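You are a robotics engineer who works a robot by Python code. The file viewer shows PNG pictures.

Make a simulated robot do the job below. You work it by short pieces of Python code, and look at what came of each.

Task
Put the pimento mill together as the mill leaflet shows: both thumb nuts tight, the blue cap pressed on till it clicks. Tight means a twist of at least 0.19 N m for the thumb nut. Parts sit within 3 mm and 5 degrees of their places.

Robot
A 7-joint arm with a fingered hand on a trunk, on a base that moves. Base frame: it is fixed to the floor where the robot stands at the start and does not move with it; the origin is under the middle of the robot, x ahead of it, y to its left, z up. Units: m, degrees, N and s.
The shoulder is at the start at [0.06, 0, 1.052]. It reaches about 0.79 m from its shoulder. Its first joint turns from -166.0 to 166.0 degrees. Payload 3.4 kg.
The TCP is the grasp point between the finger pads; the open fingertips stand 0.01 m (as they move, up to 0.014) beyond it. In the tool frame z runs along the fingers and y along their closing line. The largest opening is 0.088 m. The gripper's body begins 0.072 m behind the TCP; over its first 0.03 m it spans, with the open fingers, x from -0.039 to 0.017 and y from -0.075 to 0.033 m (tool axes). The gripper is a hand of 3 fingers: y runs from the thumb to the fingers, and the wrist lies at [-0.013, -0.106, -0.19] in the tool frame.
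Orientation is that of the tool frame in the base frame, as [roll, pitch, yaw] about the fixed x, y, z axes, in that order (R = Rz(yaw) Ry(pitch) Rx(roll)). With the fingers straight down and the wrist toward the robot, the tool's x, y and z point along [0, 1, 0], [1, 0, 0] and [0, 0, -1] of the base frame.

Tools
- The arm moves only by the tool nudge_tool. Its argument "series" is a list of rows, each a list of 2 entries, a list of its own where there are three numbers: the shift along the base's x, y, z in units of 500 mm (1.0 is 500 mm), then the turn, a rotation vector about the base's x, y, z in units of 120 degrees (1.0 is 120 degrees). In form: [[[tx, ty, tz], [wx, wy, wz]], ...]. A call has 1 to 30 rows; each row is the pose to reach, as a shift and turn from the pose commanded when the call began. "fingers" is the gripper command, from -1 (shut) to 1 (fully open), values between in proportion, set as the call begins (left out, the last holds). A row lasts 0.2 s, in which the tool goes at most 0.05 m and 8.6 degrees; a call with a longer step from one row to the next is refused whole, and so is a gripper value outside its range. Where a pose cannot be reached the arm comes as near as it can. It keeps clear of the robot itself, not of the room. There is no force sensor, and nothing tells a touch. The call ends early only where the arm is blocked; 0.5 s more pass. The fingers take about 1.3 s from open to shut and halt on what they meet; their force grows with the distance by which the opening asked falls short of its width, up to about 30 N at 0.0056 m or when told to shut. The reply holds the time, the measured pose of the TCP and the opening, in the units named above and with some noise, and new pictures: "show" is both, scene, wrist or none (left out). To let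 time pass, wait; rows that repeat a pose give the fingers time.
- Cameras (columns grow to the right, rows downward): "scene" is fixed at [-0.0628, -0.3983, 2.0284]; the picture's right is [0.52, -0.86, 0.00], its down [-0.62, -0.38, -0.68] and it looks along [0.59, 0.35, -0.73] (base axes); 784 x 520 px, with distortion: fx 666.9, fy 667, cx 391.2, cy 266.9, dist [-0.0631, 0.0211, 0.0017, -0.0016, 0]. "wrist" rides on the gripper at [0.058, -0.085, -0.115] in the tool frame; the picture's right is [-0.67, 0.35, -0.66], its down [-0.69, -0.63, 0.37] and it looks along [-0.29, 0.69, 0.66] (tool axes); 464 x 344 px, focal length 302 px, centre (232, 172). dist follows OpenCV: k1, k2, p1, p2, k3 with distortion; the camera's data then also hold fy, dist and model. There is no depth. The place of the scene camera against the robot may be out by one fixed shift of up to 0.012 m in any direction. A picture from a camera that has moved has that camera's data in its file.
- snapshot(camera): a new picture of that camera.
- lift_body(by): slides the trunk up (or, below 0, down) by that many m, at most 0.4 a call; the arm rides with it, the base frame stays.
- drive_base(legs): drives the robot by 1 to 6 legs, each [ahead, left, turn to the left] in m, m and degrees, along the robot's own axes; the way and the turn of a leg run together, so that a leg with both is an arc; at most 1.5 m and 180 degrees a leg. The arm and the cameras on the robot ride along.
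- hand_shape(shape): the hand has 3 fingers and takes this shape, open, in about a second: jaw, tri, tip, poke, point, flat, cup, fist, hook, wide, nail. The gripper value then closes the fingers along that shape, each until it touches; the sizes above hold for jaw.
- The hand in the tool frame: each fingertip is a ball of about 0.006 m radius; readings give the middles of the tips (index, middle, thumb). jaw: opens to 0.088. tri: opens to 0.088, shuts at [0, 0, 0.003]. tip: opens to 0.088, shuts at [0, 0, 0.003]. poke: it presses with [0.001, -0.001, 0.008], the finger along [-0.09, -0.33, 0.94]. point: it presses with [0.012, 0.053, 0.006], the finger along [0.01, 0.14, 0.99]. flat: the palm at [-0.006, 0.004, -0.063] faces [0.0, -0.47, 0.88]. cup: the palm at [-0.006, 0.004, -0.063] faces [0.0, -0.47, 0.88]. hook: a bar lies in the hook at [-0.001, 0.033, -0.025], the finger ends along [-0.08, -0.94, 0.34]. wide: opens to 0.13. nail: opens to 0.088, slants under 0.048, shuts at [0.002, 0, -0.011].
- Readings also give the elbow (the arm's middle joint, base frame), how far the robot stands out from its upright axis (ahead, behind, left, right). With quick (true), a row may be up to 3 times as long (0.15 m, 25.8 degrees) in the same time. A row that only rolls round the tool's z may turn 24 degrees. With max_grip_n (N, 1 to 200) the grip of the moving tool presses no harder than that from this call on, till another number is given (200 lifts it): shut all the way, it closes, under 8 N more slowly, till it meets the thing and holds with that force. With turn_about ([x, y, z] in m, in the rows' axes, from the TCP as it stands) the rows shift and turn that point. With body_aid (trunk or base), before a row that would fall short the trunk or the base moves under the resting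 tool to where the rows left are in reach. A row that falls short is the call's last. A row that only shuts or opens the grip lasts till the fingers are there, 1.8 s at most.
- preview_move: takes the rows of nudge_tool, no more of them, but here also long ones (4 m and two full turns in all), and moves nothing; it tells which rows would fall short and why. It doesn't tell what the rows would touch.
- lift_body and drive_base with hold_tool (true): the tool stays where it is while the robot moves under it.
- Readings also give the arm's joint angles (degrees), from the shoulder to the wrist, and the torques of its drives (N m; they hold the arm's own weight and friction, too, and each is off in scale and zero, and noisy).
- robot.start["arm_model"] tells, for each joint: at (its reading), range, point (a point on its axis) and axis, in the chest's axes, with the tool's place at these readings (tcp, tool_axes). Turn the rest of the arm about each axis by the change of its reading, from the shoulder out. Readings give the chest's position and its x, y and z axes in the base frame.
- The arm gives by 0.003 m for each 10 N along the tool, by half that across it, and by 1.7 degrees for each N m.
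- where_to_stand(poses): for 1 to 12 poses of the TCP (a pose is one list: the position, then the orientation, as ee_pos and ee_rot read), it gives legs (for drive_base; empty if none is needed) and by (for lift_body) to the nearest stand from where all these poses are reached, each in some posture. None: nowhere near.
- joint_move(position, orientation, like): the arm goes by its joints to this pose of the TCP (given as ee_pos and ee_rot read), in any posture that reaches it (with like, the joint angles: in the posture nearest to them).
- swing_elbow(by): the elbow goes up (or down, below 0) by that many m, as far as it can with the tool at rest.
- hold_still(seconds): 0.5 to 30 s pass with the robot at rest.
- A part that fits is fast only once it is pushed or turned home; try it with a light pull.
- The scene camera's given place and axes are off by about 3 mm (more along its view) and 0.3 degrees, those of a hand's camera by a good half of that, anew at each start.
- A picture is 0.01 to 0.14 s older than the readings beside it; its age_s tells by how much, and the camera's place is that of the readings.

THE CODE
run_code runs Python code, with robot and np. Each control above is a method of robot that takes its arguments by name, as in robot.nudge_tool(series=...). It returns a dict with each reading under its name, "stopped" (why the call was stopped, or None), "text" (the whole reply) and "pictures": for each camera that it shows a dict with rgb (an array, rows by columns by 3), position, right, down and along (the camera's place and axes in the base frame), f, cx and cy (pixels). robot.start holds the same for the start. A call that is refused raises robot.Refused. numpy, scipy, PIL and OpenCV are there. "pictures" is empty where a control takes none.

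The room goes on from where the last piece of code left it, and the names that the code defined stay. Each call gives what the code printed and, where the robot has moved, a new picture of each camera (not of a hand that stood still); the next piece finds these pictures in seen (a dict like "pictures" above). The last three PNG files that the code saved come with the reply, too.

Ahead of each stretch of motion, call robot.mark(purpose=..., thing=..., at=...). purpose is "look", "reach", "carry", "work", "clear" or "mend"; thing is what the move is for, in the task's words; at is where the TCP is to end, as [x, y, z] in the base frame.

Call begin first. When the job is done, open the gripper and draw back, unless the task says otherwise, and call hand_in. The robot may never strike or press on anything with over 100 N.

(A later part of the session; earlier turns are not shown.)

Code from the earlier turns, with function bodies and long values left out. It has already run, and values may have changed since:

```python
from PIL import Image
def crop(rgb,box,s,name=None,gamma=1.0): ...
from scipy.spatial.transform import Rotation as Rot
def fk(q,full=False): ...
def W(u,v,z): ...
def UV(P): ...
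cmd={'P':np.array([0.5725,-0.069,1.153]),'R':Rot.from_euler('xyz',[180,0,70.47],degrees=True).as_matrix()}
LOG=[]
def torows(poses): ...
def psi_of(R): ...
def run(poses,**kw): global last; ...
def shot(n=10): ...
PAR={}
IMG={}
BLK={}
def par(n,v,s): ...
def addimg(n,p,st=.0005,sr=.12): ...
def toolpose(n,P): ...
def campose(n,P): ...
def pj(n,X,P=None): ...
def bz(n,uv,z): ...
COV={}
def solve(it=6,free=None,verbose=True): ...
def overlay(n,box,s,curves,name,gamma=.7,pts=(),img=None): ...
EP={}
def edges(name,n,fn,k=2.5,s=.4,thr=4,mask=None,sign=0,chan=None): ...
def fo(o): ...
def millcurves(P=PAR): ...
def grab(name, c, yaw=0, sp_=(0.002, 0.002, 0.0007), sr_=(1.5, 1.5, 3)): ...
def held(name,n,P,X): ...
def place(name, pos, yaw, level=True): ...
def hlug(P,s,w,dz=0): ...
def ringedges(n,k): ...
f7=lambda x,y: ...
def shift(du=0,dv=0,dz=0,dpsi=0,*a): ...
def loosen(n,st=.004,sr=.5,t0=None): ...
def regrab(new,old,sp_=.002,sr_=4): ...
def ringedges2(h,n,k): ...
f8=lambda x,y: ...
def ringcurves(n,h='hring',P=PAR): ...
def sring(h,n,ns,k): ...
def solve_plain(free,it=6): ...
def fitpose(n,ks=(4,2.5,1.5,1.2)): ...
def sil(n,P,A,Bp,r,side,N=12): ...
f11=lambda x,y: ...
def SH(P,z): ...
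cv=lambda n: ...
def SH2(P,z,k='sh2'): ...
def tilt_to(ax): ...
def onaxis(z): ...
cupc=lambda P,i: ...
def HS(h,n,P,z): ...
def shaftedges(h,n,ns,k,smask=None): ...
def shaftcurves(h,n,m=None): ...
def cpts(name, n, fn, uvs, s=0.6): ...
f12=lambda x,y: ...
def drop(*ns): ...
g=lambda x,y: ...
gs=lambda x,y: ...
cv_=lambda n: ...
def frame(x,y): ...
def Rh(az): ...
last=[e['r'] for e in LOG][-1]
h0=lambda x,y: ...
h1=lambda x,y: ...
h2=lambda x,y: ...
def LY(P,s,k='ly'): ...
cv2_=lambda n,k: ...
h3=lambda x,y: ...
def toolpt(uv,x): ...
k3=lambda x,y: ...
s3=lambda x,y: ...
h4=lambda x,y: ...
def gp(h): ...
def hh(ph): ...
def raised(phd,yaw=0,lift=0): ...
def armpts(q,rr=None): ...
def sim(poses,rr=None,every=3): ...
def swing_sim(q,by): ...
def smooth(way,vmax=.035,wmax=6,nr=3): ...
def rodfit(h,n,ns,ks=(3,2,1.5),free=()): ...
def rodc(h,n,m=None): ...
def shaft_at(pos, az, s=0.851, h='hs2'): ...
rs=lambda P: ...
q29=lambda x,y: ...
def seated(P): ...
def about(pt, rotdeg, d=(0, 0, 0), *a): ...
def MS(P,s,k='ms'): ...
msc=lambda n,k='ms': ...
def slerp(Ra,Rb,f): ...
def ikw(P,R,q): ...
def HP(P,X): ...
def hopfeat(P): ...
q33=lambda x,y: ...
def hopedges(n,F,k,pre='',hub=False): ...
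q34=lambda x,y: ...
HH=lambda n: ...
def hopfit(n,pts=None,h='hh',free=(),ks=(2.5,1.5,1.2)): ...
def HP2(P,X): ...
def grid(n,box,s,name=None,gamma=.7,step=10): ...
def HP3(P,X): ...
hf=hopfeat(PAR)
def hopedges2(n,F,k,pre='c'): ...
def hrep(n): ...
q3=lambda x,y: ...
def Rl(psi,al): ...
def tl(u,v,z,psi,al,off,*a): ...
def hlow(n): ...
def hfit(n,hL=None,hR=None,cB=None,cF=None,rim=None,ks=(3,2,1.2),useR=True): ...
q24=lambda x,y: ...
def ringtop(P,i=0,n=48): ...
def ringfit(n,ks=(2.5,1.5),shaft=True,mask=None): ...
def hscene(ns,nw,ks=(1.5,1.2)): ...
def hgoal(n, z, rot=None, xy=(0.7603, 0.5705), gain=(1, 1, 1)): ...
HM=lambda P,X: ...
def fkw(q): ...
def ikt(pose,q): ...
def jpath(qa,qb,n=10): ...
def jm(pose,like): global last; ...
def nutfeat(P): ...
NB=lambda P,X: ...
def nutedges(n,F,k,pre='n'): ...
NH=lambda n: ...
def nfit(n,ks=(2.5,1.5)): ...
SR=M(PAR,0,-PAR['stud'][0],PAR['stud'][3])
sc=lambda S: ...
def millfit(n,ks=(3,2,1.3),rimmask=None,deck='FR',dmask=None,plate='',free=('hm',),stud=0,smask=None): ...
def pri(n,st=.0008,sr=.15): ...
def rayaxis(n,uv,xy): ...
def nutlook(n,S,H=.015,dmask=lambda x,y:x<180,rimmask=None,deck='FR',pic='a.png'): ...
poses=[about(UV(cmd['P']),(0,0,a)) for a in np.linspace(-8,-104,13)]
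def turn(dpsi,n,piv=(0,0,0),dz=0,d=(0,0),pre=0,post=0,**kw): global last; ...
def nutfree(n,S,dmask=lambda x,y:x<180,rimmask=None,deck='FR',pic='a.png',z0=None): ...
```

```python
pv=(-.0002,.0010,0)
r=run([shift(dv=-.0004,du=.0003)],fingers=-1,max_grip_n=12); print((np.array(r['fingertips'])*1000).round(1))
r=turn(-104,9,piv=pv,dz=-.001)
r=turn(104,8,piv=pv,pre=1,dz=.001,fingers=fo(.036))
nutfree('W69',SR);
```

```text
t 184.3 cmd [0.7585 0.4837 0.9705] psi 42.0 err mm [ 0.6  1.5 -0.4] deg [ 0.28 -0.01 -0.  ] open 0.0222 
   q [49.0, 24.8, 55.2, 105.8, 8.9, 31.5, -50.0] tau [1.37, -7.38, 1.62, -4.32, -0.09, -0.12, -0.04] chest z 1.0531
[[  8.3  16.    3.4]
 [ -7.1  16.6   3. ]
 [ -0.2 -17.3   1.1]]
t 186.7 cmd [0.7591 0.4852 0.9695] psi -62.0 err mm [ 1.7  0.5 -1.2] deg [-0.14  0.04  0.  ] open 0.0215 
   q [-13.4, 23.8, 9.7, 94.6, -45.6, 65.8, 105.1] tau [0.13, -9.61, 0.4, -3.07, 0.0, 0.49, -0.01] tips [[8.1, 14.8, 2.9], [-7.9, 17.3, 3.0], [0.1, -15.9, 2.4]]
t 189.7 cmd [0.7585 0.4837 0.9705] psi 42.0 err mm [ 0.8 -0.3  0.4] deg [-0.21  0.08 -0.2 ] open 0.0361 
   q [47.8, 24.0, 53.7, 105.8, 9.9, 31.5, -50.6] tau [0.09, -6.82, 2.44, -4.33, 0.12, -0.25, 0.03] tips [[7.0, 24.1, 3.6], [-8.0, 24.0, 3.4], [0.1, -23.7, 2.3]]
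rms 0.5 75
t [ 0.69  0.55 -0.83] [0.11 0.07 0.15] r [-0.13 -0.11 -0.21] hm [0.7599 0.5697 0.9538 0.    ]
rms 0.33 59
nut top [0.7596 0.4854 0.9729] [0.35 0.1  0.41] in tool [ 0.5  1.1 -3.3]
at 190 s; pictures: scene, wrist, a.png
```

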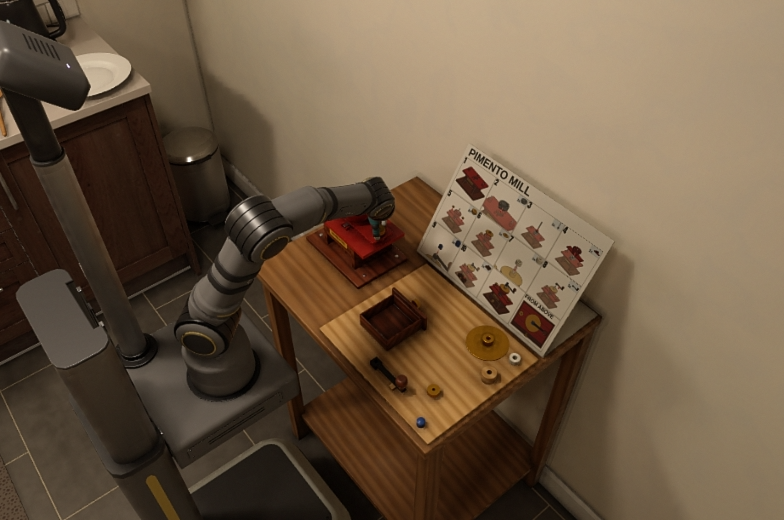

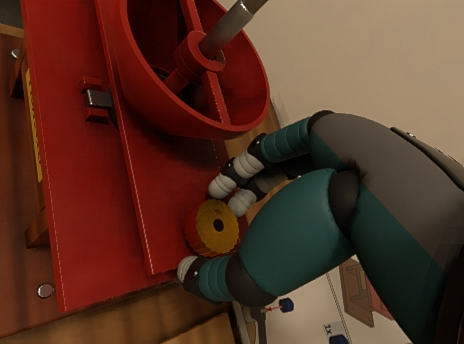

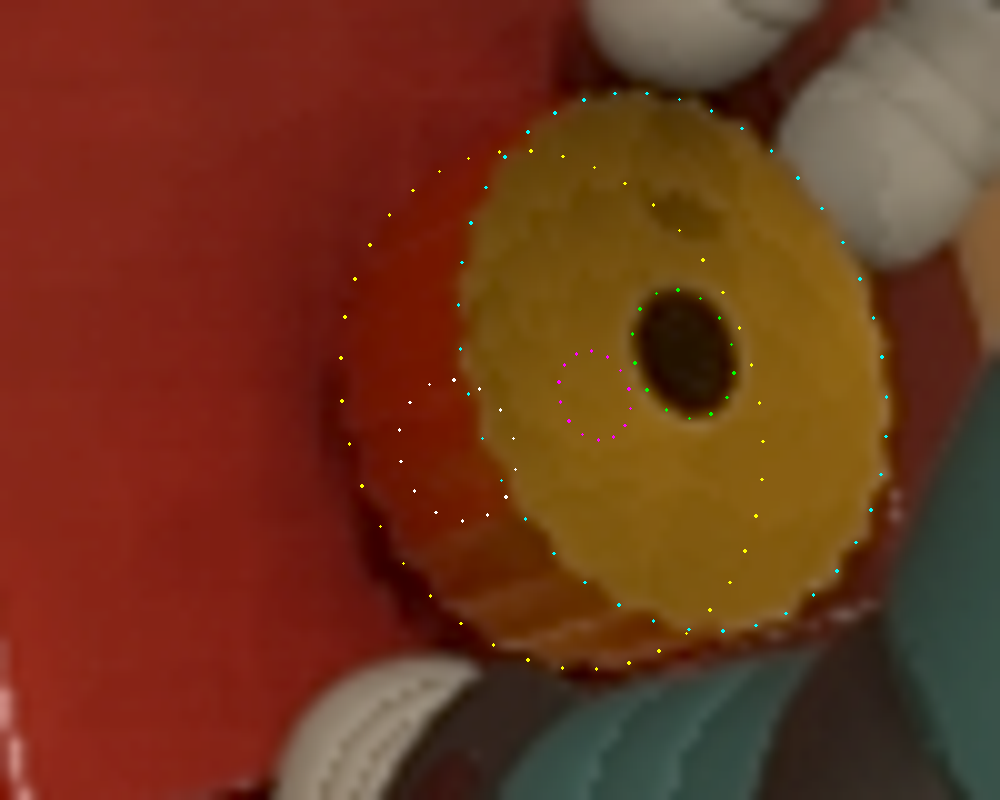

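```python
ims=[]
for n in IMG:
    if n[0]!='W' or 'cmd' not in IMG[n] and 0: continue
    for nm in('nutA','nutB'):
        if nm=='nutB' and int(''.join(c for c in n if c.isdigit()))>60: continue
        c,R=campose(n,PAR); X=PAR[nm]; Y=R@(X-c); uv=pj(n,X)[0]
        if Y[2]>0 and 15<uv[0]<450 and 15<uv[1]<330:
            el=np.degrees(np.arcsin((c-X)[2]/np.linalg.norm(c-X)))
            if el<52: ims.append((el,n,nm,uv,np.linalg.norm(c-X)))
ims.sort(key=lambda x:x[0]); print([(round(e),n,nm,uv.round().tolist(),round(d,2)) for e,n,nm,uv,d in ims])
tl_=[]
for e,n,nm,uv,d in ims[:8]:
    x,y=uv.round().astype(int); h=int(8/d); tl_.append(crop(IMG[n]['rgb'],(x-h,y-h,x+h,y+h),300/(2*h),None,.6))
im=Image.new('RGB',(1200,600))
for i,t_ in enumerate(tl_): im.paste(t_,((i%4)*300,(i//4)*300))
im.save('a.png')
crop(IMG['W33']['rgb'],(150,0,300,70),7,'b.png',.7)
```

```text
[(20, 'W10', 'nutA', [397.0, 239.0], np.float64(0.59)), (20, 'W8', 'nutA', [395.0, 239.0], np.float64(0.6)), (20, 'W9', 'nutA', [394.0, 240.0], np.float64(0.59)), (20, 'W10', 'nutB', [381.0, 209.0], np.float64(0.58)), (20, 'W8', 'nutB', [379.0, 210.0], np.float64(0.58)), (20, 'W9', 'nutB', [379.0, 210.0], np.float64(0.58)), (21, 'W7', 'nutA', [388.0, 240.0], np.float64(0.6)), (21, 'W7', 'nutB', [373.0, 211.0], np.float64(0.58)), (25, 'W67', 'nutA', [363.0, 251.0], np.float64(0.53)), (41, 'W0', 'nutB', [119.0, 45.0], np.float64(0.62)), (44, 'W0', 'nutA', [92.0, 50.0], np.float64(0.58))]
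at 190 s; pictures: a.png, b.png
```

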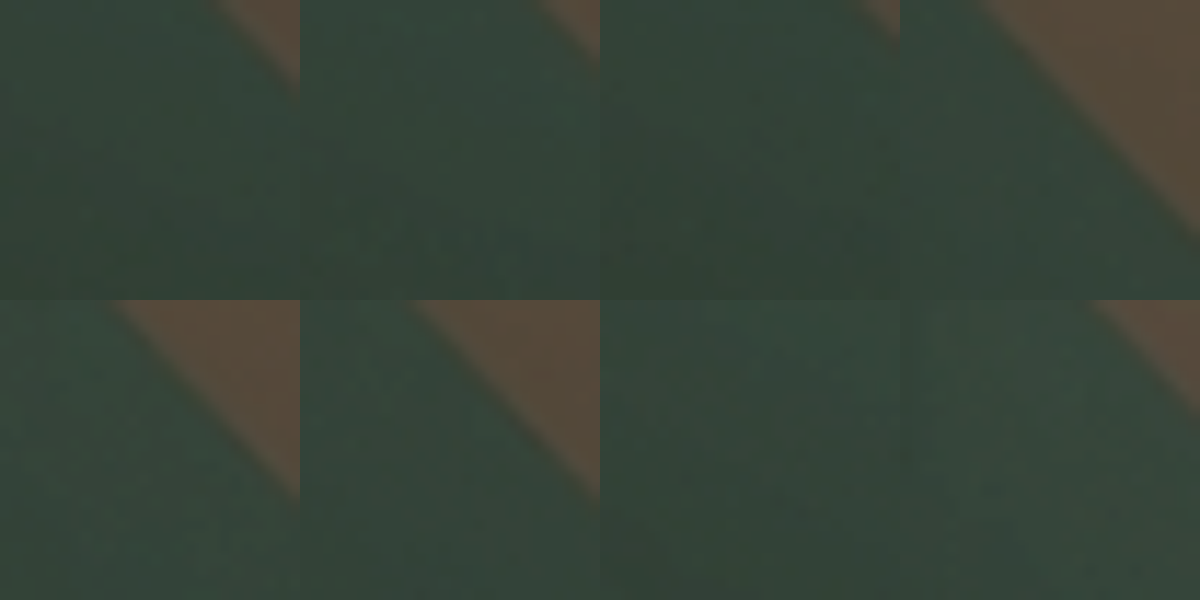

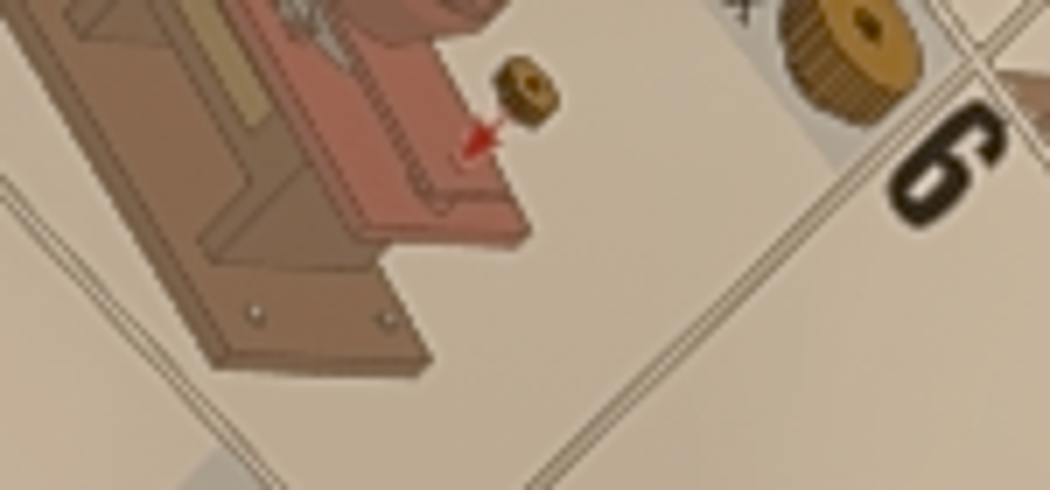

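```python
NI=[70]
def stroke(S,span=110,grip=12,n=7,back=True,**kw):
    # close, turn clockwise, open, swing back, measure the nut's height
    t,R=toolpose('W%d'%(NI[0]-1),PAR); e=PAR['nS']-(t+R@np.array([0,.001,-.0028])); e[:2]*=.6
    r=turn(-span,n,piv=pv,pre=2,dz=float(np.clip(e[2],-.001,.001))-.0003,d=tuple(np.clip(e[:2],-.001,.001)),fingers=-1,max_grip_n=grip)
    if not back: return r
    r=turn(span,6,piv=pv,pre=1,fingers=fo(.036))
    nutfree('W%d'%NI[0],S,**kw); NI[0]+=1
for i in range(3): stroke(SR)
```

```text
t 193.0 cmd [0.759  0.4855 0.9707] psi -68.0 err mm [ 0.2  0.5 -0.6] deg [-0.04 -0.45 -0.1 ] open 0.0211 
   q [-17.5, 25.6, 5.2, 91.8, -42.7, 69.1, 108.5] tau [-0.33, -10.65, 0.98, -5.06, -0.14, -0.07, 0.03] tips [[7.7, 17.3, 3.3], [-6.9, 17.3, 3.1], [-0.5, -15.7, 2.5]]
t 196.1 cmd [0.7583 0.484  0.9707] psi 42.0 err mm [ 0.8  0.7 -0.2] deg [-0.08 -0.21  0.1 ] open 0.0356 
   q [50.6, 25.5, 57.4, 106.0, 5.9, 31.3, -47.9] tau [0.34, -7.21, 2.71, -4.22, 0.28, -0.38, 0.05] tips [[7.6, 24.7, 4.4], [-6.9, 24.5, 2.8], [0.3, -25.6, 2.5]]
rms 0.43 76
t [ 0.03  0.62 -1.21] [0.11 0.07 0.15] r [-0.22 -0.21  0.07] hm [0.7599 0.5697 0.9538 0.    ]
rms 0.34 56
nut top [0.7596 0.4852 0.9726] [0.35 0.1  0.41] in tool [-0.4  1.4 -3.1]
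t 199.6 cmd [0.7593 0.4855 0.9707] psi -68.0 err mm [ 1.1  0.4 -0.9] deg [-0.04  0.09 -0.3 ] open 0.0204 
   q [-15.6, 26.2, 7.5, 91.1, -43.5, 70.1, 108.6] tau [-0.1, -9.79, 0.48, -3.93, -0.16, 0.6, 0.01] tips [[8.3, 14.8, 3.1], [-8.3, 16.7, 2.6], [-0.1, -17.4, 1.5]]
t 202.5 cmd [0.7587 0.484  0.9707] psi 42.0 err mm [-0.9 -0.4  1. ] deg [-0.21  0.08  0.1 ] open 0.0348 
   q [51.1, 26.1, 58.4, 105.7, 4.2, 31.5, -46.4] tau [-0.02, -6.5, 2.53, -4.48, 0.28, -0.24, 0.1] tips [[6.9, 23.1, 3.4], [-7.6, 22.8, 3.6], [-0.6, -24.4, 1.8]]
rms 0.45 77
t [-0.02  0.9  -0.33] [0.11 0.07 0.15] r [-0.23 -0.    0.12] hm [0.7599 0.5697 0.9538 0.    ]
rms 0.32 63
nut top [0.7596 0.4853 0.9723] [0.35 0.1  0.41] in tool [-0.4  1.  -1.9]
t 205.5 cmd [0.7595 0.4853 0.9695] psi -68.0 err mm [-0.6  0.3  0.7] deg [-0.15 -0.17 -0.  ] open 0.02 
   q [-15.4, 26.1, 7.9, 91.5, -43.9, 69.8, 109.0] tau [-0.37, -8.22, 0.27, -3.01, 0.19, 0.4, 0.02] tips [[8.1, 16.0, 4.1], [-7.3, 17.0, 3.4], [0.2, -15.9, 2.6]]
t 208.5 cmd [0.7588 0.4838 0.9695] psi 42.0 err mm [-0.2  0.3  0.5] deg [-0.15 -0.13  0.2 ] open 0.0354 
   q [51.0, 26.1, 58.1, 105.8, 5.0, 31.3, -47.3] tau [0.02, -6.39, 2.49, -4.48, 0.19, -0.38, 0.06] tips [[7.8, 24.6, 3.6], [-6.8, 23.8, 2.8], [0.0, -24.0, 2.2]]
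rms 0.55 76
t [ 0.1   0.78 -0.63] [0.11 0.07 0.15] r [-0.18 -0.25  0.15] hm [0.7599 0.5697 0.9538 0.    ]
rms 0.33 58
nut top [0.7596 0.4852 0.972 ] [0.35 0.1  0.41] in tool [-0.   1.  -3.1]
at 208 s; pictures: scene, wrist, a.png
```

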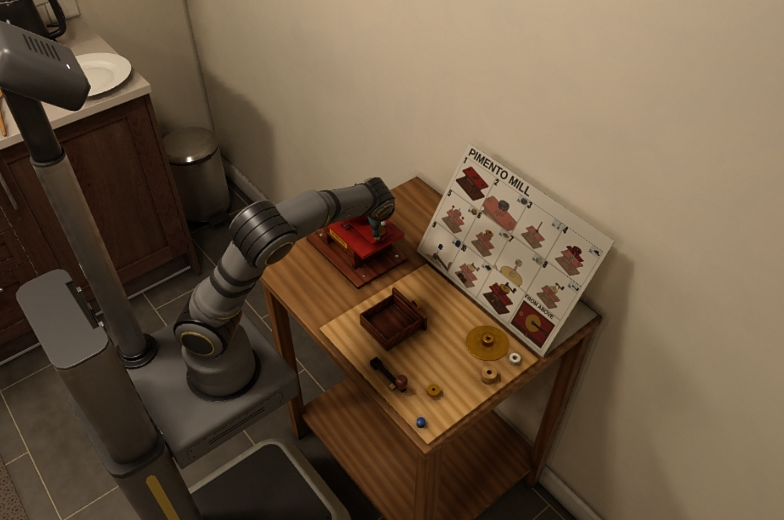

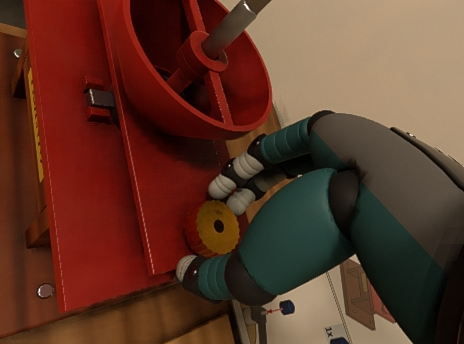

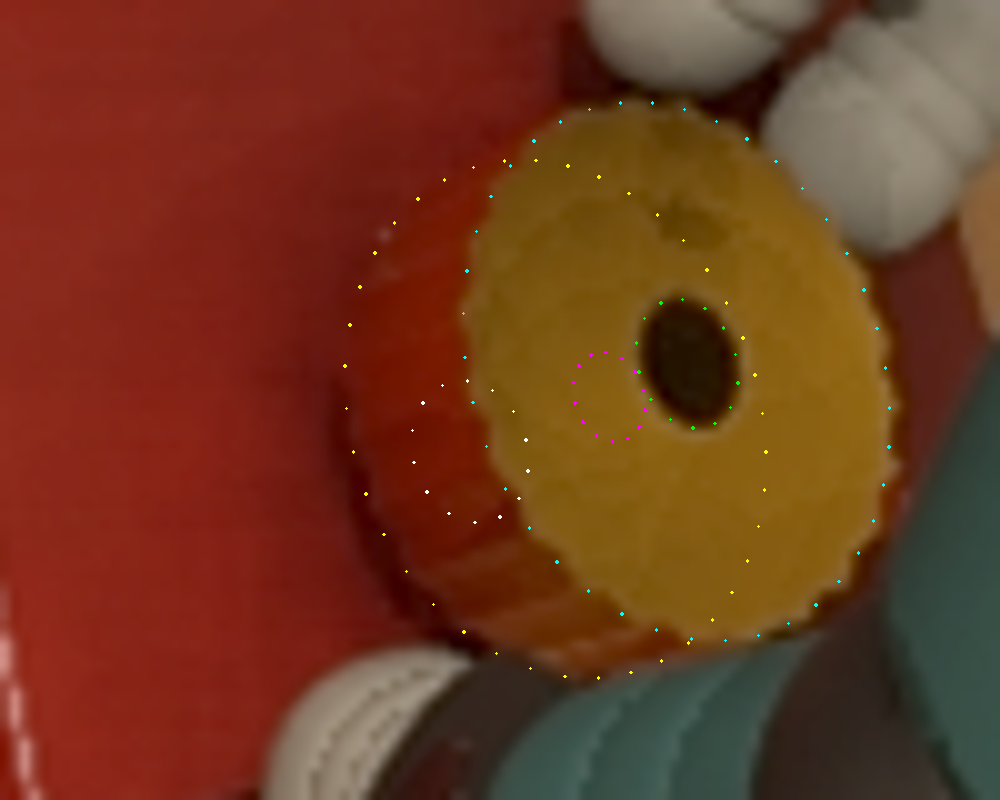

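```python
ZH=[PAR['nS'][2]]
for i in range(5):
    stroke(SR); ZH.append(PAR['nS'][2]); print('   ---- step %.2f mm'%((ZH[-1]-ZH[-2])*1000))
    if ZH[-2]-ZH[-1]<.00017: break
```

```text
t 211.7 cmd [0.7595 0.4853 0.9695] psi -68.0 err mm [1.2 0.1 0.9] deg [ 0.04 -0.09 -0.2 ] open 0.0175 
   q [-15.4, 25.9, 7.8, 91.4, -43.7, 69.8, 108.8] tau [-0.87, -9.38, 1.14, -3.28, 0.2, 0.55, -0.03] tips [[8.0, 15.0, 4.6], [-8.4, 17.3, 3.5], [-0.2, -15.9, 1.5]]
t 214.7 cmd [0.7588 0.4838 0.9695] psi 42.0 err mm [ 0.8  0.3 -0.8] deg [-0.08 -0.21  0.  ] open 0.035 
   q [50.5, 26.0, 57.5, 105.7, 5.1, 31.4, -47.3] tau [-0.17, -6.61, 2.37, -4.5, 0.16, -0.23, 0.11] tips [[7.3, 24.0, 3.0], [-8.2, 23.7, 3.4], [0.7, -24.4, 2.9]]
rms 0.48 76
t [ 0.35  0.94 -0.91] [0.11 0.07 0.14] r [-0.21 -0.16  0.1 ] hm [0.7599 0.5697 0.9538 0.    ]
rms 0.33 57
nut top [0.7596 0.4852 0.9718] [0.35 0.1  0.41] in tool [ 0.1  0.7 -3.2]
   ---- step -0.20 mm
t 218.0 cmd [0.7593 0.4852 0.9696] psi -68.0 err mm [ 1.6  0.7 -0.6] deg [ 0.02  0.22 -0.2 ] open 0.0195 
   q [-15.7, 26.1, 7.3, 91.2, -43.4, 69.9, 108.5] tau [-1.11, -10.74, 1.22, -4.72, -0.05, 0.22, 0.05] tips [[7.4, 15.8, 4.2], [-6.6, 16.0, 3.8], [0.3, -17.8, 2.0]]
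t 220.9 cmd [0.7586 0.4837 0.9696] psi 42.0 err mm [-0.6  0.2 -1.3] deg [-0.28  0.02 -0.1 ] open 0.0369 
   q [50.5, 25.5, 57.3, 106.0, 5.8, 31.2, -47.7] tau [0.36, -6.52, 2.44, -4.63, 0.21, -0.3, 0.05] tips [[7.3, 24.4, 3.1], [-7.0, 24.1, 3.4], [0.4, -24.1, 1.7]]
rms 0.51 75
t [-0.12  1.04 -0.87] [0.11 0.07 0.15] r [-0.3  -0.16 -0.03] hm [0.7599 0.5697 0.9538 0.    ]
rms 0.32 57
nut top [0.7596 0.4853 0.9715] [0.35 0.1  0.41] in tool [-0.3  1.2 -2.8]
   ---- step -0.29 mm
t 224.1 cmd [0.7596 0.4851 0.9692] psi -68.0 err mm [1.2 0.4 1. ] deg [-0.06 -0.13 -0.3 ] open 0.0202 
   q [-15.9, 26.2, 7.2, 91.2, -43.5, 69.8, 108.9] tau [-0.09, -9.59, -0.15, -3.82, -0.09, 0.79, 0.01] tips [[7.2, 16.5, 3.7], [-6.8, 17.4, 3.1], [1.0, -16.1, 3.5]]
t 227.0 cmd [0.7589 0.4836 0.9692] psi 42.0 err mm [-0.3 -0.6  0.6] deg [ 0.07 -0.07  0.2 ] open 0.0351 
   q [50.6, 25.7, 57.3, 105.8, 6.3, 31.4, -48.3] tau [0.49, -6.54, 2.91, -4.5, 0.29, -0.26, 0.01] tips [[7.3, 24.3, 3.2], [-7.2, 23.2, 4.3], [0.5, -24.5, 3.1]]
rms 0.53 74
t [-0.03  0.99 -0.17] [0.11 0.07 0.15] r [-0.   -0.18  0.18] hm [0.7599 0.5697 0.9538 0.    ]
rms 0.33 63
nut top [0.7596 0.4853 0.9713] [0.35 0.1  0.41] in tool [-0.   1.  -2.2]
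   ---- step -0.16 mm
at 227 s; pictures: scene, wrist, a.png
```

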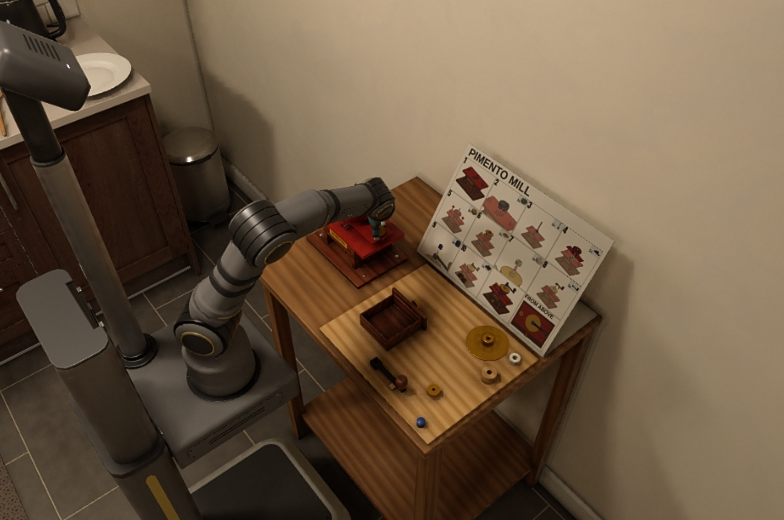

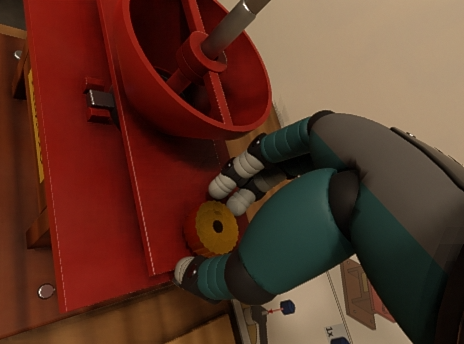

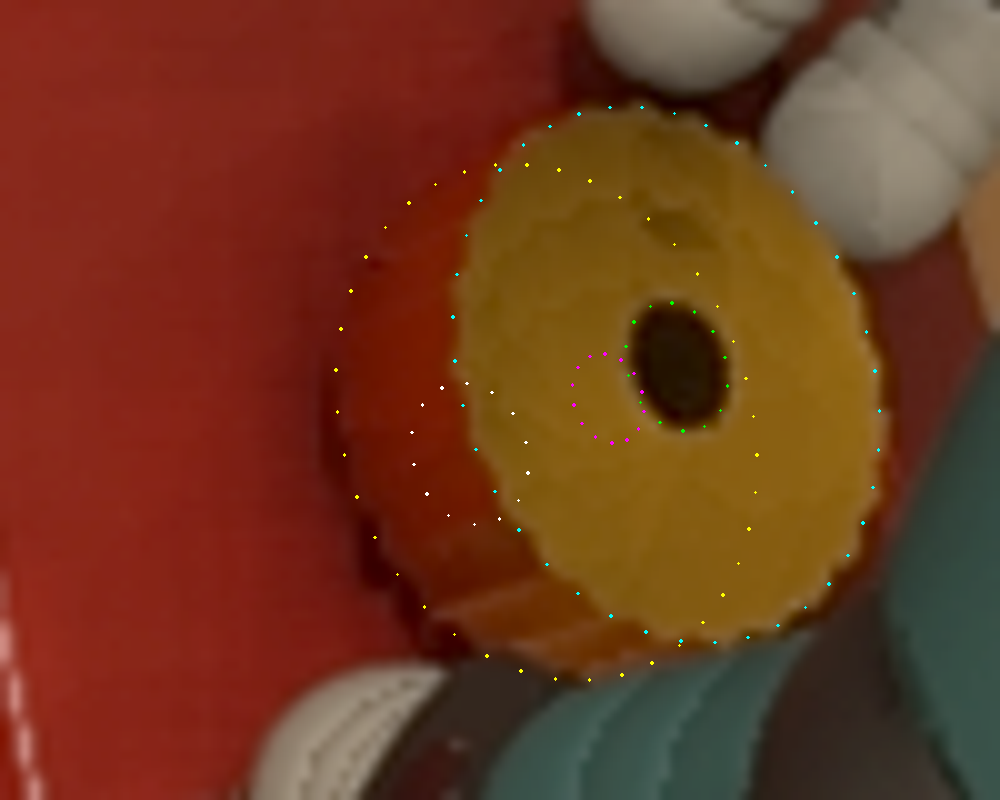

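```python
def twist(r):
    f=np.array(r['fingertips'])*1000; return (f[0,0]+f[1,0])/2-f[2,0]
for i in range(4):
    stroke(SR); ZH.append(PAR['nS'][2]); tw=twist(LOG[-2]['r']); print('   ---- step %.2f mm, finger twist %.1f, tau7 %.2f'%((ZH[-1]-ZH[-2])*1000,tw,LOG[-2]['r']['joint torques'][6]))
    if ZH[-3]-ZH[-1]<.00033 or abs(tw)>2.5: break
```

```text
t 229.9 cmd [0.7596 0.4851 0.9684] psi -68.0 err mm [ 0.8 -0.2  0.3] deg [-0.19 -0.07 -0.  ] open 0.0205 
   q [-16.0, 26.0, 7.0, 91.5, -43.5, 69.7, 108.7] tau [-0.36, -9.59, 0.24, -3.69, -0.1, 0.31, 0.01] tips [[7.0, 16.2, 4.2], [-8.7, 17.4, 2.0], [0.5, -15.9, 1.5]]
t 232.8 cmd [0.7589 0.4836 0.9684] psi 42.0 err mm [ 0.1 -0.6 -0.2] deg [-0.01 -0.28  0.  ] open 0.0338 
   q [52.6, 27.1, 60.1, 106.2, 2.1, 30.6, -45.2] tau [0.51, -6.5, 3.11, -4.35, 0.26, -0.25, 0.0] tips [[7.7, 24.4, 4.7], [-8.1, 24.3, 3.3], [1.3, -23.5, 1.4]]
rms 0.47 75
t [ 0.26  0.21 -0.6 ] [0.11 0.07 0.14] r [-0.16 -0.41 -0.05] hm [0.7599 0.5697 0.9538 0.    ]
rms 0.32 64
nut top [0.7596 0.4853 0.9709] [0.35 0.1  0.4 ] in tool [ 0.8  1.3 -3.1]
   ---- step -0.44 mm, finger twist -1.3, tau7 0.01
t 235.9 cmd [0.7594 0.4856 0.9684] psi -68.0 err mm [-0.5  1.  -0.6] deg [0.09 0.04 0.1 ] open 0.021 
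   q [-14.5, 25.9, 8.9, 91.8, -44.1, 69.7, 109.0] tau [-1.23, -10.85, 1.16, -4.37, 0.12, 0.57, 0.01] tips [[8.1, 15.7, 2.3], [-8.1, 17.7, 3.4], [0.8, -16.0, 2.2]]
t 238.8 cmd [0.7587 0.4841 0.9684] psi 42.0 err mm [-0.4 -0.6 -1.1] deg [-0.14  0.01  0.2 ] open 0.0364 
   q [54.6, 29.3, 63.3, 105.9, -2.9, 31.2, -41.5] tau [0.47, -6.56, 3.34, -4.21, 0.18, -0.28, 0.04] tips [[7.1, 24.7, 3.8], [-7.4, 22.7, 3.2], [-0.7, -24.2, 2.3]]
rms 0.54 75
t [-0.23  0.23 -1.12] [0.11 0.07 0.14] r [-0.16 -0.1   0.18] hm [0.7599 0.5697 0.9538 0.    ]
rms 0.32 57
nut top [0.7596 0.4853 0.9705] [0.35 0.1  0.41] in tool [-0.   1.5 -3.3]
   ---- step -0.32 mm, finger twist -0.8, tau7 0.01
t 242.2 cmd [0.7596 0.4858 0.9686] psi -68.0 err mm [0.4 0.4 0.5] deg [-0.24 -0.21 -0.  ] open 0.0212 
   q [-12.7, 26.3, 11.4, 91.6, -45.5, 70.5, 110.1] tau [-0.83, -9.83, 0.9, -3.93, 0.04, 0.66, 0.0] tips [[8.0, 16.3, 3.6], [-6.6, 17.7, 3.3], [-0.2, -16.5, 2.3]]
t 245.2 cmd [0.759  0.4843 0.9686] psi 42.0 err mm [-0.1 -0.4  0.7] deg [ 0.06 -0.22  0.3 ] open 0.0355 
   q [53.9, 28.6, 62.3, 105.8, -0.8, 31.1, -43.0] tau [0.43, -6.62, 3.32, -4.44, 0.29, -0.25, 0.04] tips [[6.8, 23.6, 4.3], [-6.9, 23.5, 4.2], [-0.1, -25.0, 1.6]]
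rms 0.51 75
t [-0.04  0.85 -0.3 ] [0.11 0.07 0.15] r [-0.05 -0.23  0.26] hm [0.7599 0.5697 0.9538 0.    ]
rms 0.31 62
nut top [0.7596 0.4852 0.9704] [0.35 0.1  0.41] in tool [-0.4  0.6 -2.1]
   ---- step -0.16 mm, finger twist 0.9, tau7 0.00
t 248.3 cmd [0.7596 0.4855 0.9676] psi -68.0 err mm [0.9 0.6 1.5] deg [ 0.17 -0.15  0.1 ] open 0.021 
   q [-13.4, 26.1, 10.3, 91.6, -44.9, 70.0, 109.5] tau [-0.65, -9.08, 0.62, -3.25, 0.21, 0.38, 0.01] tips [[7.9, 15.7, 3.3], [-7.1, 16.8, 3.1], [-0.3, -16.1, 2.0]]
t 251.2 cmd [0.7589 0.4839 0.9676] psi 42.0 err mm [-0.8  1.3 -0.4] deg [-0.07  0.07  0.1 ] open 0.0364 
   q [54.0, 28.9, 62.6, 105.9, -2.0, 31.1, -41.9] tau [0.04, -6.52, 2.85, -4.4, 0.22, -0.26, 0.1] tips [[6.5, 23.9, 4.7], [-7.3, 23.8, 3.0], [-0.5, -25.2, 2.1]]
rms 0.43 74
t [-0.32  1.24 -0.48] [0.1  0.07 0.14] r [-0.2  -0.08  0.05] hm [0.7599 0.5697 0.9538 0.    ]
rms 0.35 54
nut top [0.7596 0.4853 0.97  ] [0.35 0.1  0.41] in tool [-0.6  0.8 -2.9]
   ---- step -0.42 mm, finger twist 0.7, tau7 0.01
at 251 s; pictures: scene, wrist, a.png
```

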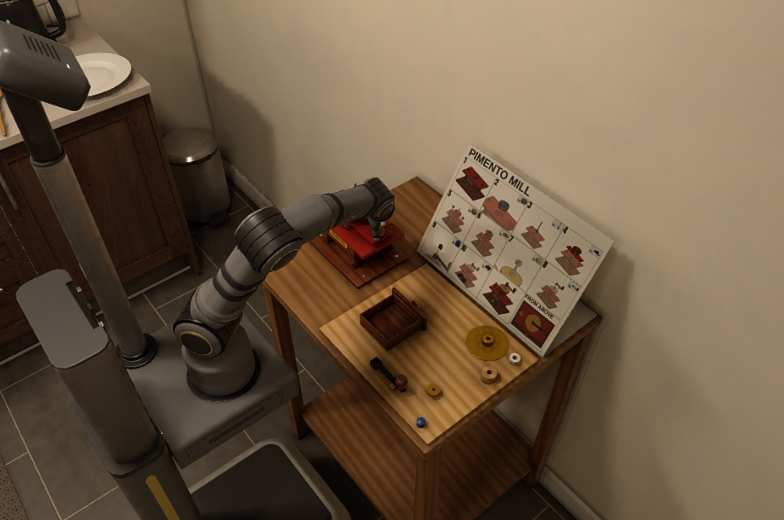

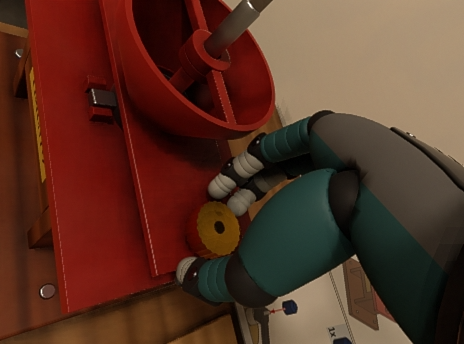

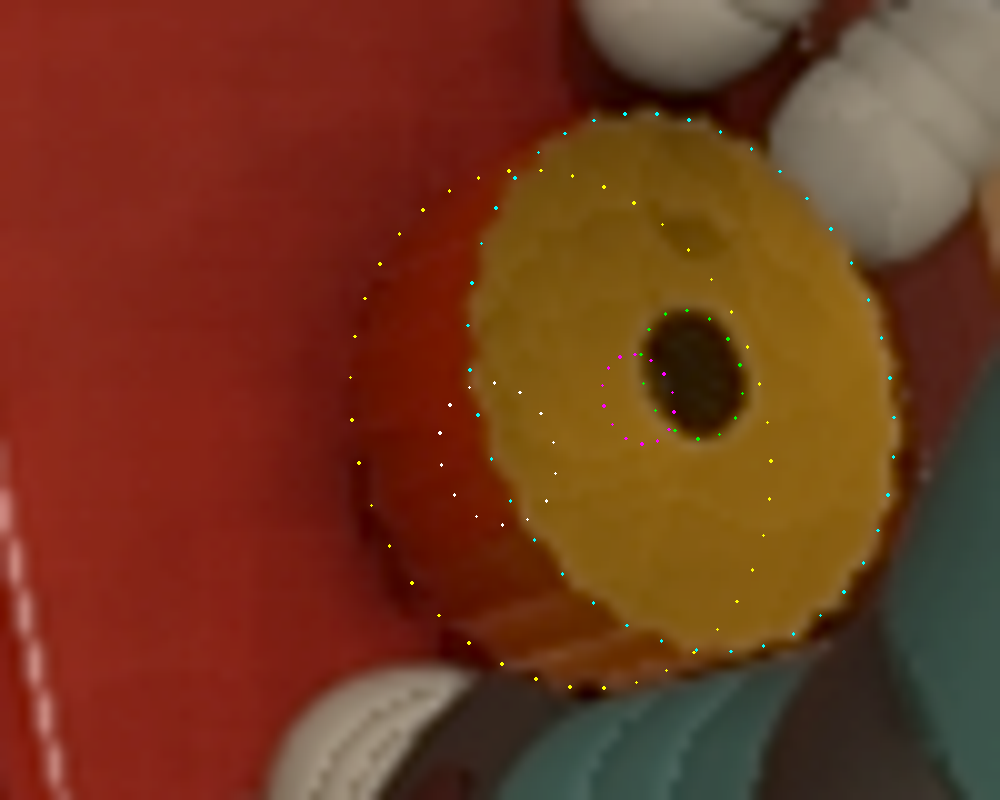

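```python
for i in range(4):
    stroke(SR); ZH.append(PAR['nS'][2]); tw=twist(LOG[-2]['r']); print('   ---- step %.2f mm, finger twist %.1f, tau7 %.2f'%((ZH[-1]-ZH[-2])*1000,tw,LOG[-2]['r']['joint torques'][6]))
    if ZH[-3]-ZH[-1]<.00035 or abs(tw)>2.2 or abs(LOG[-2]['r']['joint torques'][6])>.09: break
```

```text
t 254.6 cmd [0.7598 0.4851 0.9673] psi -68.0 err mm [ 1.4  1.3 -0.6] deg [-0.06 -0.13 -0.1 ] open 0.0199 
   q [-13.1, 26.3, 10.7, 91.5, -45.1, 70.3, 109.7] tau [-0.42, -9.82, 0.39, -2.49, 0.21, 1.06, -0.09] tips [[8.4, 15.5, 3.3], [-7.9, 17.2, 3.6], [0.6, -16.2, 1.9]]
t 257.7 cmd [0.7591 0.4836 0.9673] psi 42.0 err mm [1.  0.8 0.9] deg [-0.09 -0.35  0.2 ] open 0.0353 
   q [53.2, 28.0, 61.2, 106.1, 0.6, 30.7, -44.2] tau [0.59, -6.6, 3.2, -4.43, 0.25, -0.27, 0.04] tips [[6.8, 23.7, 3.6], [-6.9, 24.1, 4.3], [1.0, -24.9, 3.3]]
rms 0.49 75
t [ 0.14  1.22 -0.41] [0.11 0.07 0.14] r [-0.1  -0.4   0.23] hm [0.7599 0.5697 0.9538 0.    ]
rms 0.32 61
nut top [0.7597 0.4853 0.9696] [0.35 0.1  0.41] in tool [ 0.1  0.7 -2.7]
   ---- step -0.36 mm, finger twist -0.3, tau7 -0.09
t 260.9 cmd [0.7596 0.485  0.9669] psi -68.0 err mm [-0.   0.9  0.6] deg [ 0.  -0.   0.1] open 0.0197 
   q [-12.4, 26.3, 11.5, 91.8, -45.4, 70.1, 109.8] tau [0.25, -9.49, 0.63, -3.21, 0.1, 0.8, -0.04] tips [[7.5, 15.5, 3.9], [-7.8, 15.8, 2.7], [-0.9, -16.5, 2.4]]
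t 263.8 cmd [0.7589 0.4835 0.9669] psi 42.0 err mm [-0.1  0.7  0.4] deg [-0.01 -0.28  0.1 ] open 0.0362 
   q [55.3, 29.7, 64.1, 106.1, -3.8, 30.8, -40.8] tau [0.19, -6.45, 3.24, -3.89, 0.21, -0.26, 0.03] tips [[7.9, 24.7, 3.2], [-7.0, 24.2, 3.5], [0.4, -24.0, 1.9]]
rms 0.47 73
t [-0.29  1.2  -0.07] [0.1  0.07 0.14] r [-0.16 -0.3   0.1 ] hm [0.7599 0.5697 0.9538 0.    ]
rms 0.32 57
nut top [0.7596 0.4852 0.9695] [0.35 0.1  0.41] in tool [-0.3  1.1 -2.6]
   ---- step -0.12 mm, finger twist 0.8, tau7 -0.04
t 267.1 cmd [0.7598 0.4849 0.9664] psi -68.0 err mm [-1.2  0.8  0.9] deg [-0.13  0.05  0.3 ] open 0.0197 
   q [-12.5, 26.1, 11.4, 92.1, -45.5, 70.1, 109.8] tau [-0.73, -9.91, 1.39, -5.21, -0.2, -0.22, 0.32] tips [[7.9, 17.6, 2.0], [-7.5, 16.3, 3.3], [-3.9, -16.6, 1.8]]
t 269.9 cmd [0.7591 0.4834 0.9664] psi 42.0 err mm [-1.6  0.9  0.5] deg [-0.07 -0.07  0.3 ] open 0.0369 
   q [54.4, 29.2, 63.1, 106.1, -2.6, 30.9, -41.7] tau [0.38, -6.69, 3.53, -4.36, 0.14, -0.32, 0.06] tips [[8.1, 23.5, 3.2], [-8.0, 24.4, 2.6], [0.8, -24.1, 1.8]]
rms 0.54 75
t [-0.63  1.17 -0.52] [0.11 0.07 0.14] r [-0.11 -0.11  0.15] hm [0.7599 0.5697 0.9538 0.    ]
rms 0.32 56
nut top [0.7597 0.4854 0.9694] [0.35 0.1  0.41] in tool [-0.3  1.5 -3.4]
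   ---- step -0.12 mm, finger twist 4.1, tau7 0.32
at 270 s; pictures: scene, wrist, a.png
```

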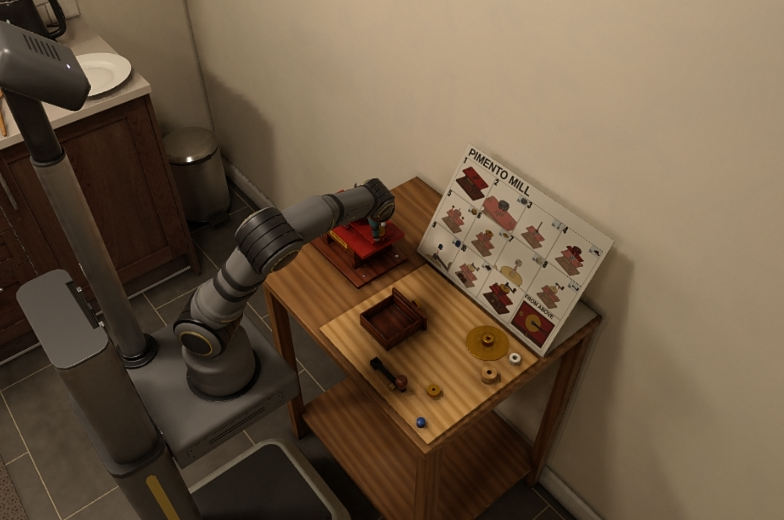

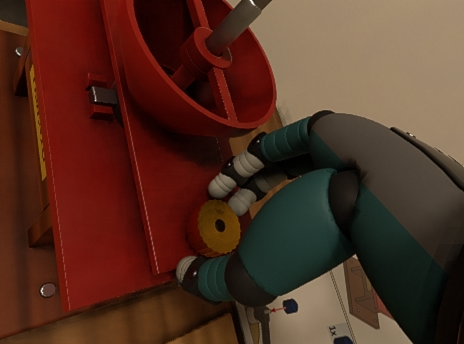

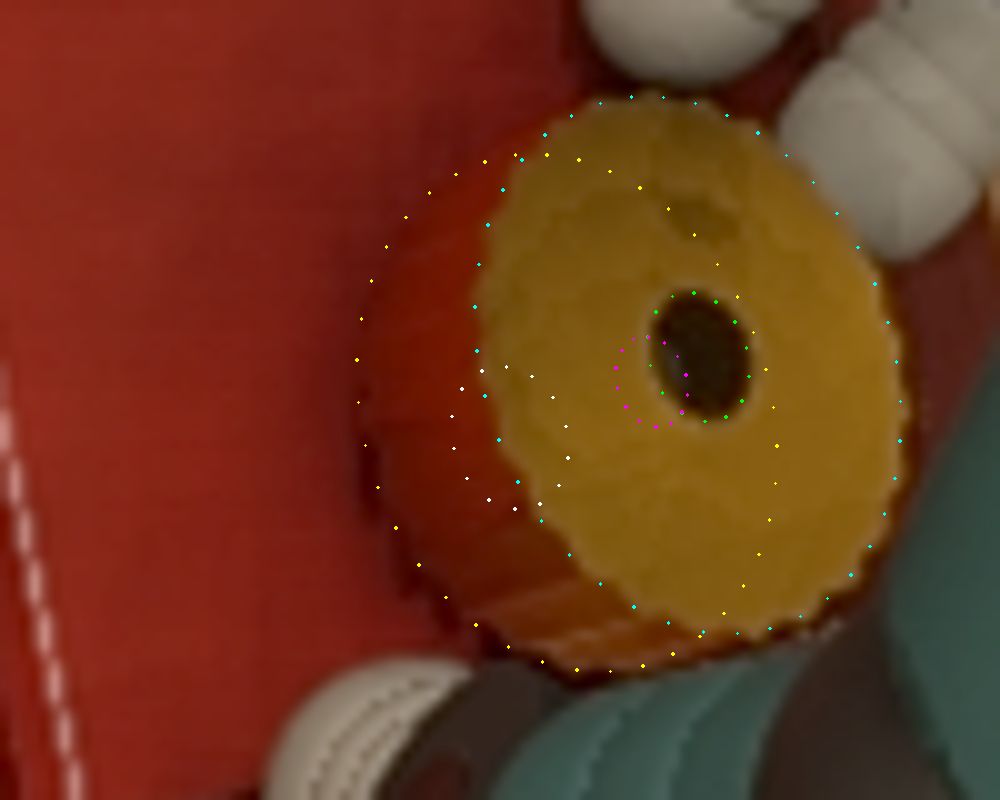

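```python
def jac(q,rr):
    Cm=np.array(rr['chest axes']).T; p,R,pts,axs=fk(np.array(q),True); J=np.vstack([Cm@np.cross(axs,p-pts).T,Cm@axs.T]); return J
def wrench(rr,base,sig=(.4,.6,.4,.4,.08,.12,.04)):
    J=jac(rr['joint angles'],rr); d=np.array(rr['joint torques'])-base; s=np.array(sig); pr=np.array([6,6,6,.06,.06,1.])
    A=J.T/s[:,None]; H=A.T@A+np.diag(1/pr**2); Ci=np.linalg.inv(H); w=Ci@A.T@(d/s); return w,np.sqrt(np.diag(Ci))
ends=[l['r'] for l in LOG if abs(psi_of(l['R'])+68)<1]
Tq=np.array([r['joint torques'] for r in ends]); print(Tq[:-1].mean(0).round(2),Tq[:-1].std(0).round(2))
for r_ in ends: w,sd=wrench(r_,Tq[:-1].mean(0)); print(w.round(2))
print(sd.round(3)); print(jac(ends[-1]['joint angles'],ends[-1]).T.round(2))
```

```text
[-0.51 -9.75  0.66 -3.73  0.04  0.52 -0.  ] [0.42 0.71 0.41 0.71 0.14 0.29 0.04]
[2.66 0.11 0.92 0.03 0.   0.06]
[ 0.08 -0.83  0.48 -0.01  0.    0.  ]
[ 0.61 -0.74 -3.1  -0.    0.   -0.03]
[-0.44  0.71 -0.56 -0.01 -0.    0.01]
[ 1.36  1.06  1.92 -0.   -0.   -0.  ]
[-0.71 -1.08  0.31  0.    0.   -0.03]
[ 1.12 -0.9  -0.88 -0.   -0.    0.03]
[-0.47  1.6   2.44  0.    0.   -0.03]
[-0.53  0.51  1.02 -0.01  0.   -0.01]
[ 0.42  0.09 -1.77  0.   -0.   -0.01]
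[-2.83 -0.01 -0.13 -0.01 -0.01  0.01]
[-1.27 -0.57 -0.53  0.01  0.    0.  ]
[ 4.51  0.24  0.43 -0.01 -0.   -0.22]
[0.606 0.521 0.89  0.058 0.06  0.058]
[[-0.09 -0.45  0.   -0.   -0.   -1.  ]
 [-0.08  0.01 -0.46  0.12  0.99 -0.  ]
 [ 0.09  0.44 -0.02  0.44 -0.05  0.9 ]
 [-0.3   0.01 -0.3  -0.06  0.99  0.09]
 [-0.07  0.16 -0.09  0.88  0.09 -0.46]
 [-0.2  -0.08  0.03 -0.37  0.73 -0.57]
 [ 0.03 -0.01  0.01  0.03 -0.6  -0.8 ]]
at 270 s; pictures: none, as the robot has not moved
```

```python
r1=turn(-35,5,piv=pv,pre=3,d=(.0004,-.0004),dz=.0003,fingers=-1,max_grip_n=22); print(twist(r1))
addimg('Wt',shot(3)); crop(IMG['Wt']['rgb'],(150,150,290,290),6,'a.png',.7)
w,sd=wrench(r1,np.array([0,-6.5,2,-4.4,.15,-.3,.03]),sig=(.7,1.5,1,.7,.15,.2,.04)); print(w.round(2),sd.round(2))
```

```text
t 272.8 cmd [0.7593 0.4836 0.9667] psi 7.0 err mm [-0.6  3.8 -0. ] deg [ 0.03 -0.2   0.6 ] open 0.0176 
   q [24.1, 11.6, 33.1, 114.3, -16.8, 19.3, 12.7] tau [1.87, -8.1, -1.75, -5.05, -0.32, -0.41, 0.15] tips [[10.6, 13.5, 3.5], [-7.6, 16.9, 2.9], [-5.8, -15.1, 1.2]]
7.3
[ 0.69 -5.33  0.34 -0.01 -0.   -0.31] [1.98 1.06 2.57 0.06 0.06 0.07]
at 273 s; pictures: scene, wrist, a.png
```

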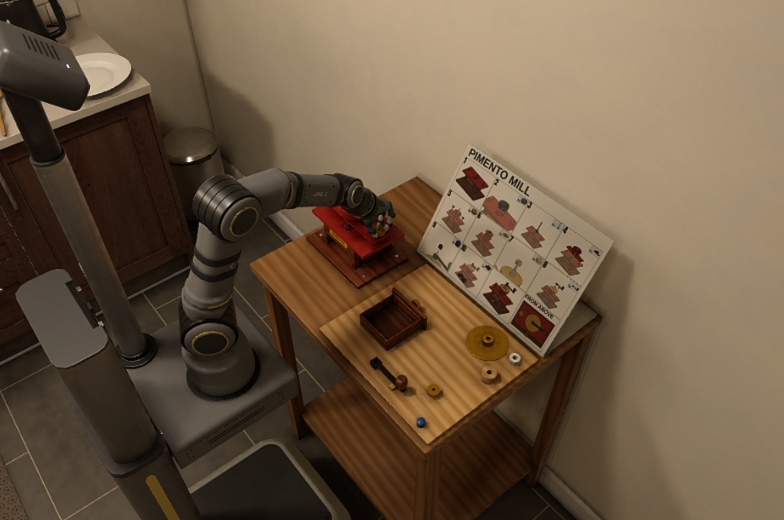

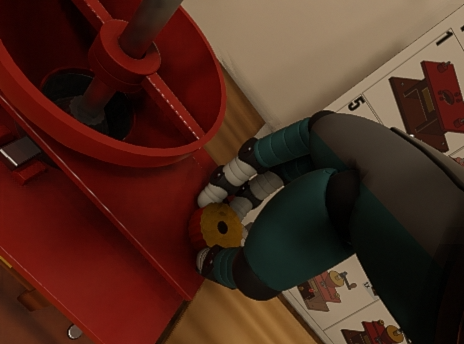

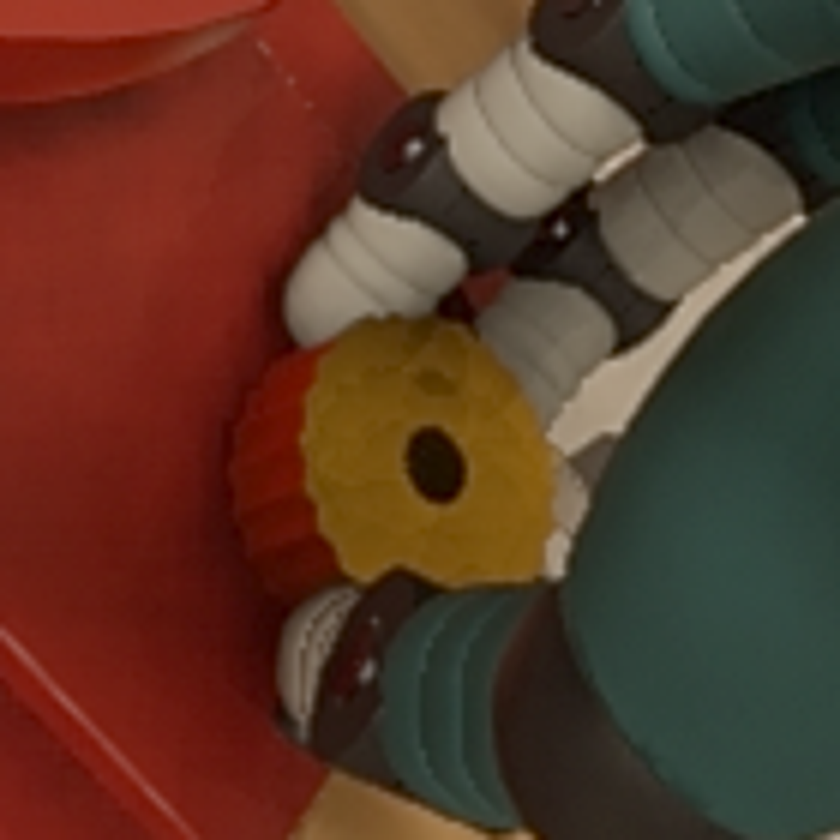

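```python
r2=turn(-15,3,piv=pv); print(twist(r2))
robot.mark(purpose='clear',thing='thumb nut',at=shift(dz=.03)[0].tolist())
r3=run([shift()]*2,fingers=fo(.038))
w,sd=wrench(r2,np.array(r3['joint torques']),sig=(.5,.7,.5,.5,.1,.14,.05)); print(w.round(2),sd.round(2))
addimg('W90',shot(4)); crop(IMG['W90']['rgb'],(150,150,290,290),6,'a.png',.7)
```

```text
t 273.9 cmd [0.7594 0.4839 0.9667] psi -8.0 err mm [ 4.   4.6 -0.3] deg [ 0.05 -0.41  0.5 ] open 0.0142 
   q [7.6, 11.0, 20.2, 113.6, -37.9, 24.3, 49.1] tau [3.88, -7.64, -3.94, -1.28, -0.5, 2.67, -0.39] tips [[6.7, 8.6, 1.7], [-7.6, 14.6, 2.9], [12.0, 4.7, -6.1]]
-12.45
t 275.4 cmd [0.7594 0.4839 0.9667] psi -8.0 err mm [-1.  2.  1.] deg [-0.13 -0.18  0.1 ] open 0.0394 
   q [7.7, 10.6, 20.1, 114.0, -37.9, 24.8, 49.2] tau [0.23, -7.47, 0.33, -4.66, -0.12, -0.32, 0.05] chest z 1.0509
[-14.54  -5.43   2.03   0.     0.01  -0.01] [1.26 0.7  1.45 0.06 0.06 0.07]
at 275 s; pictures: scene, wrist, a.png
```

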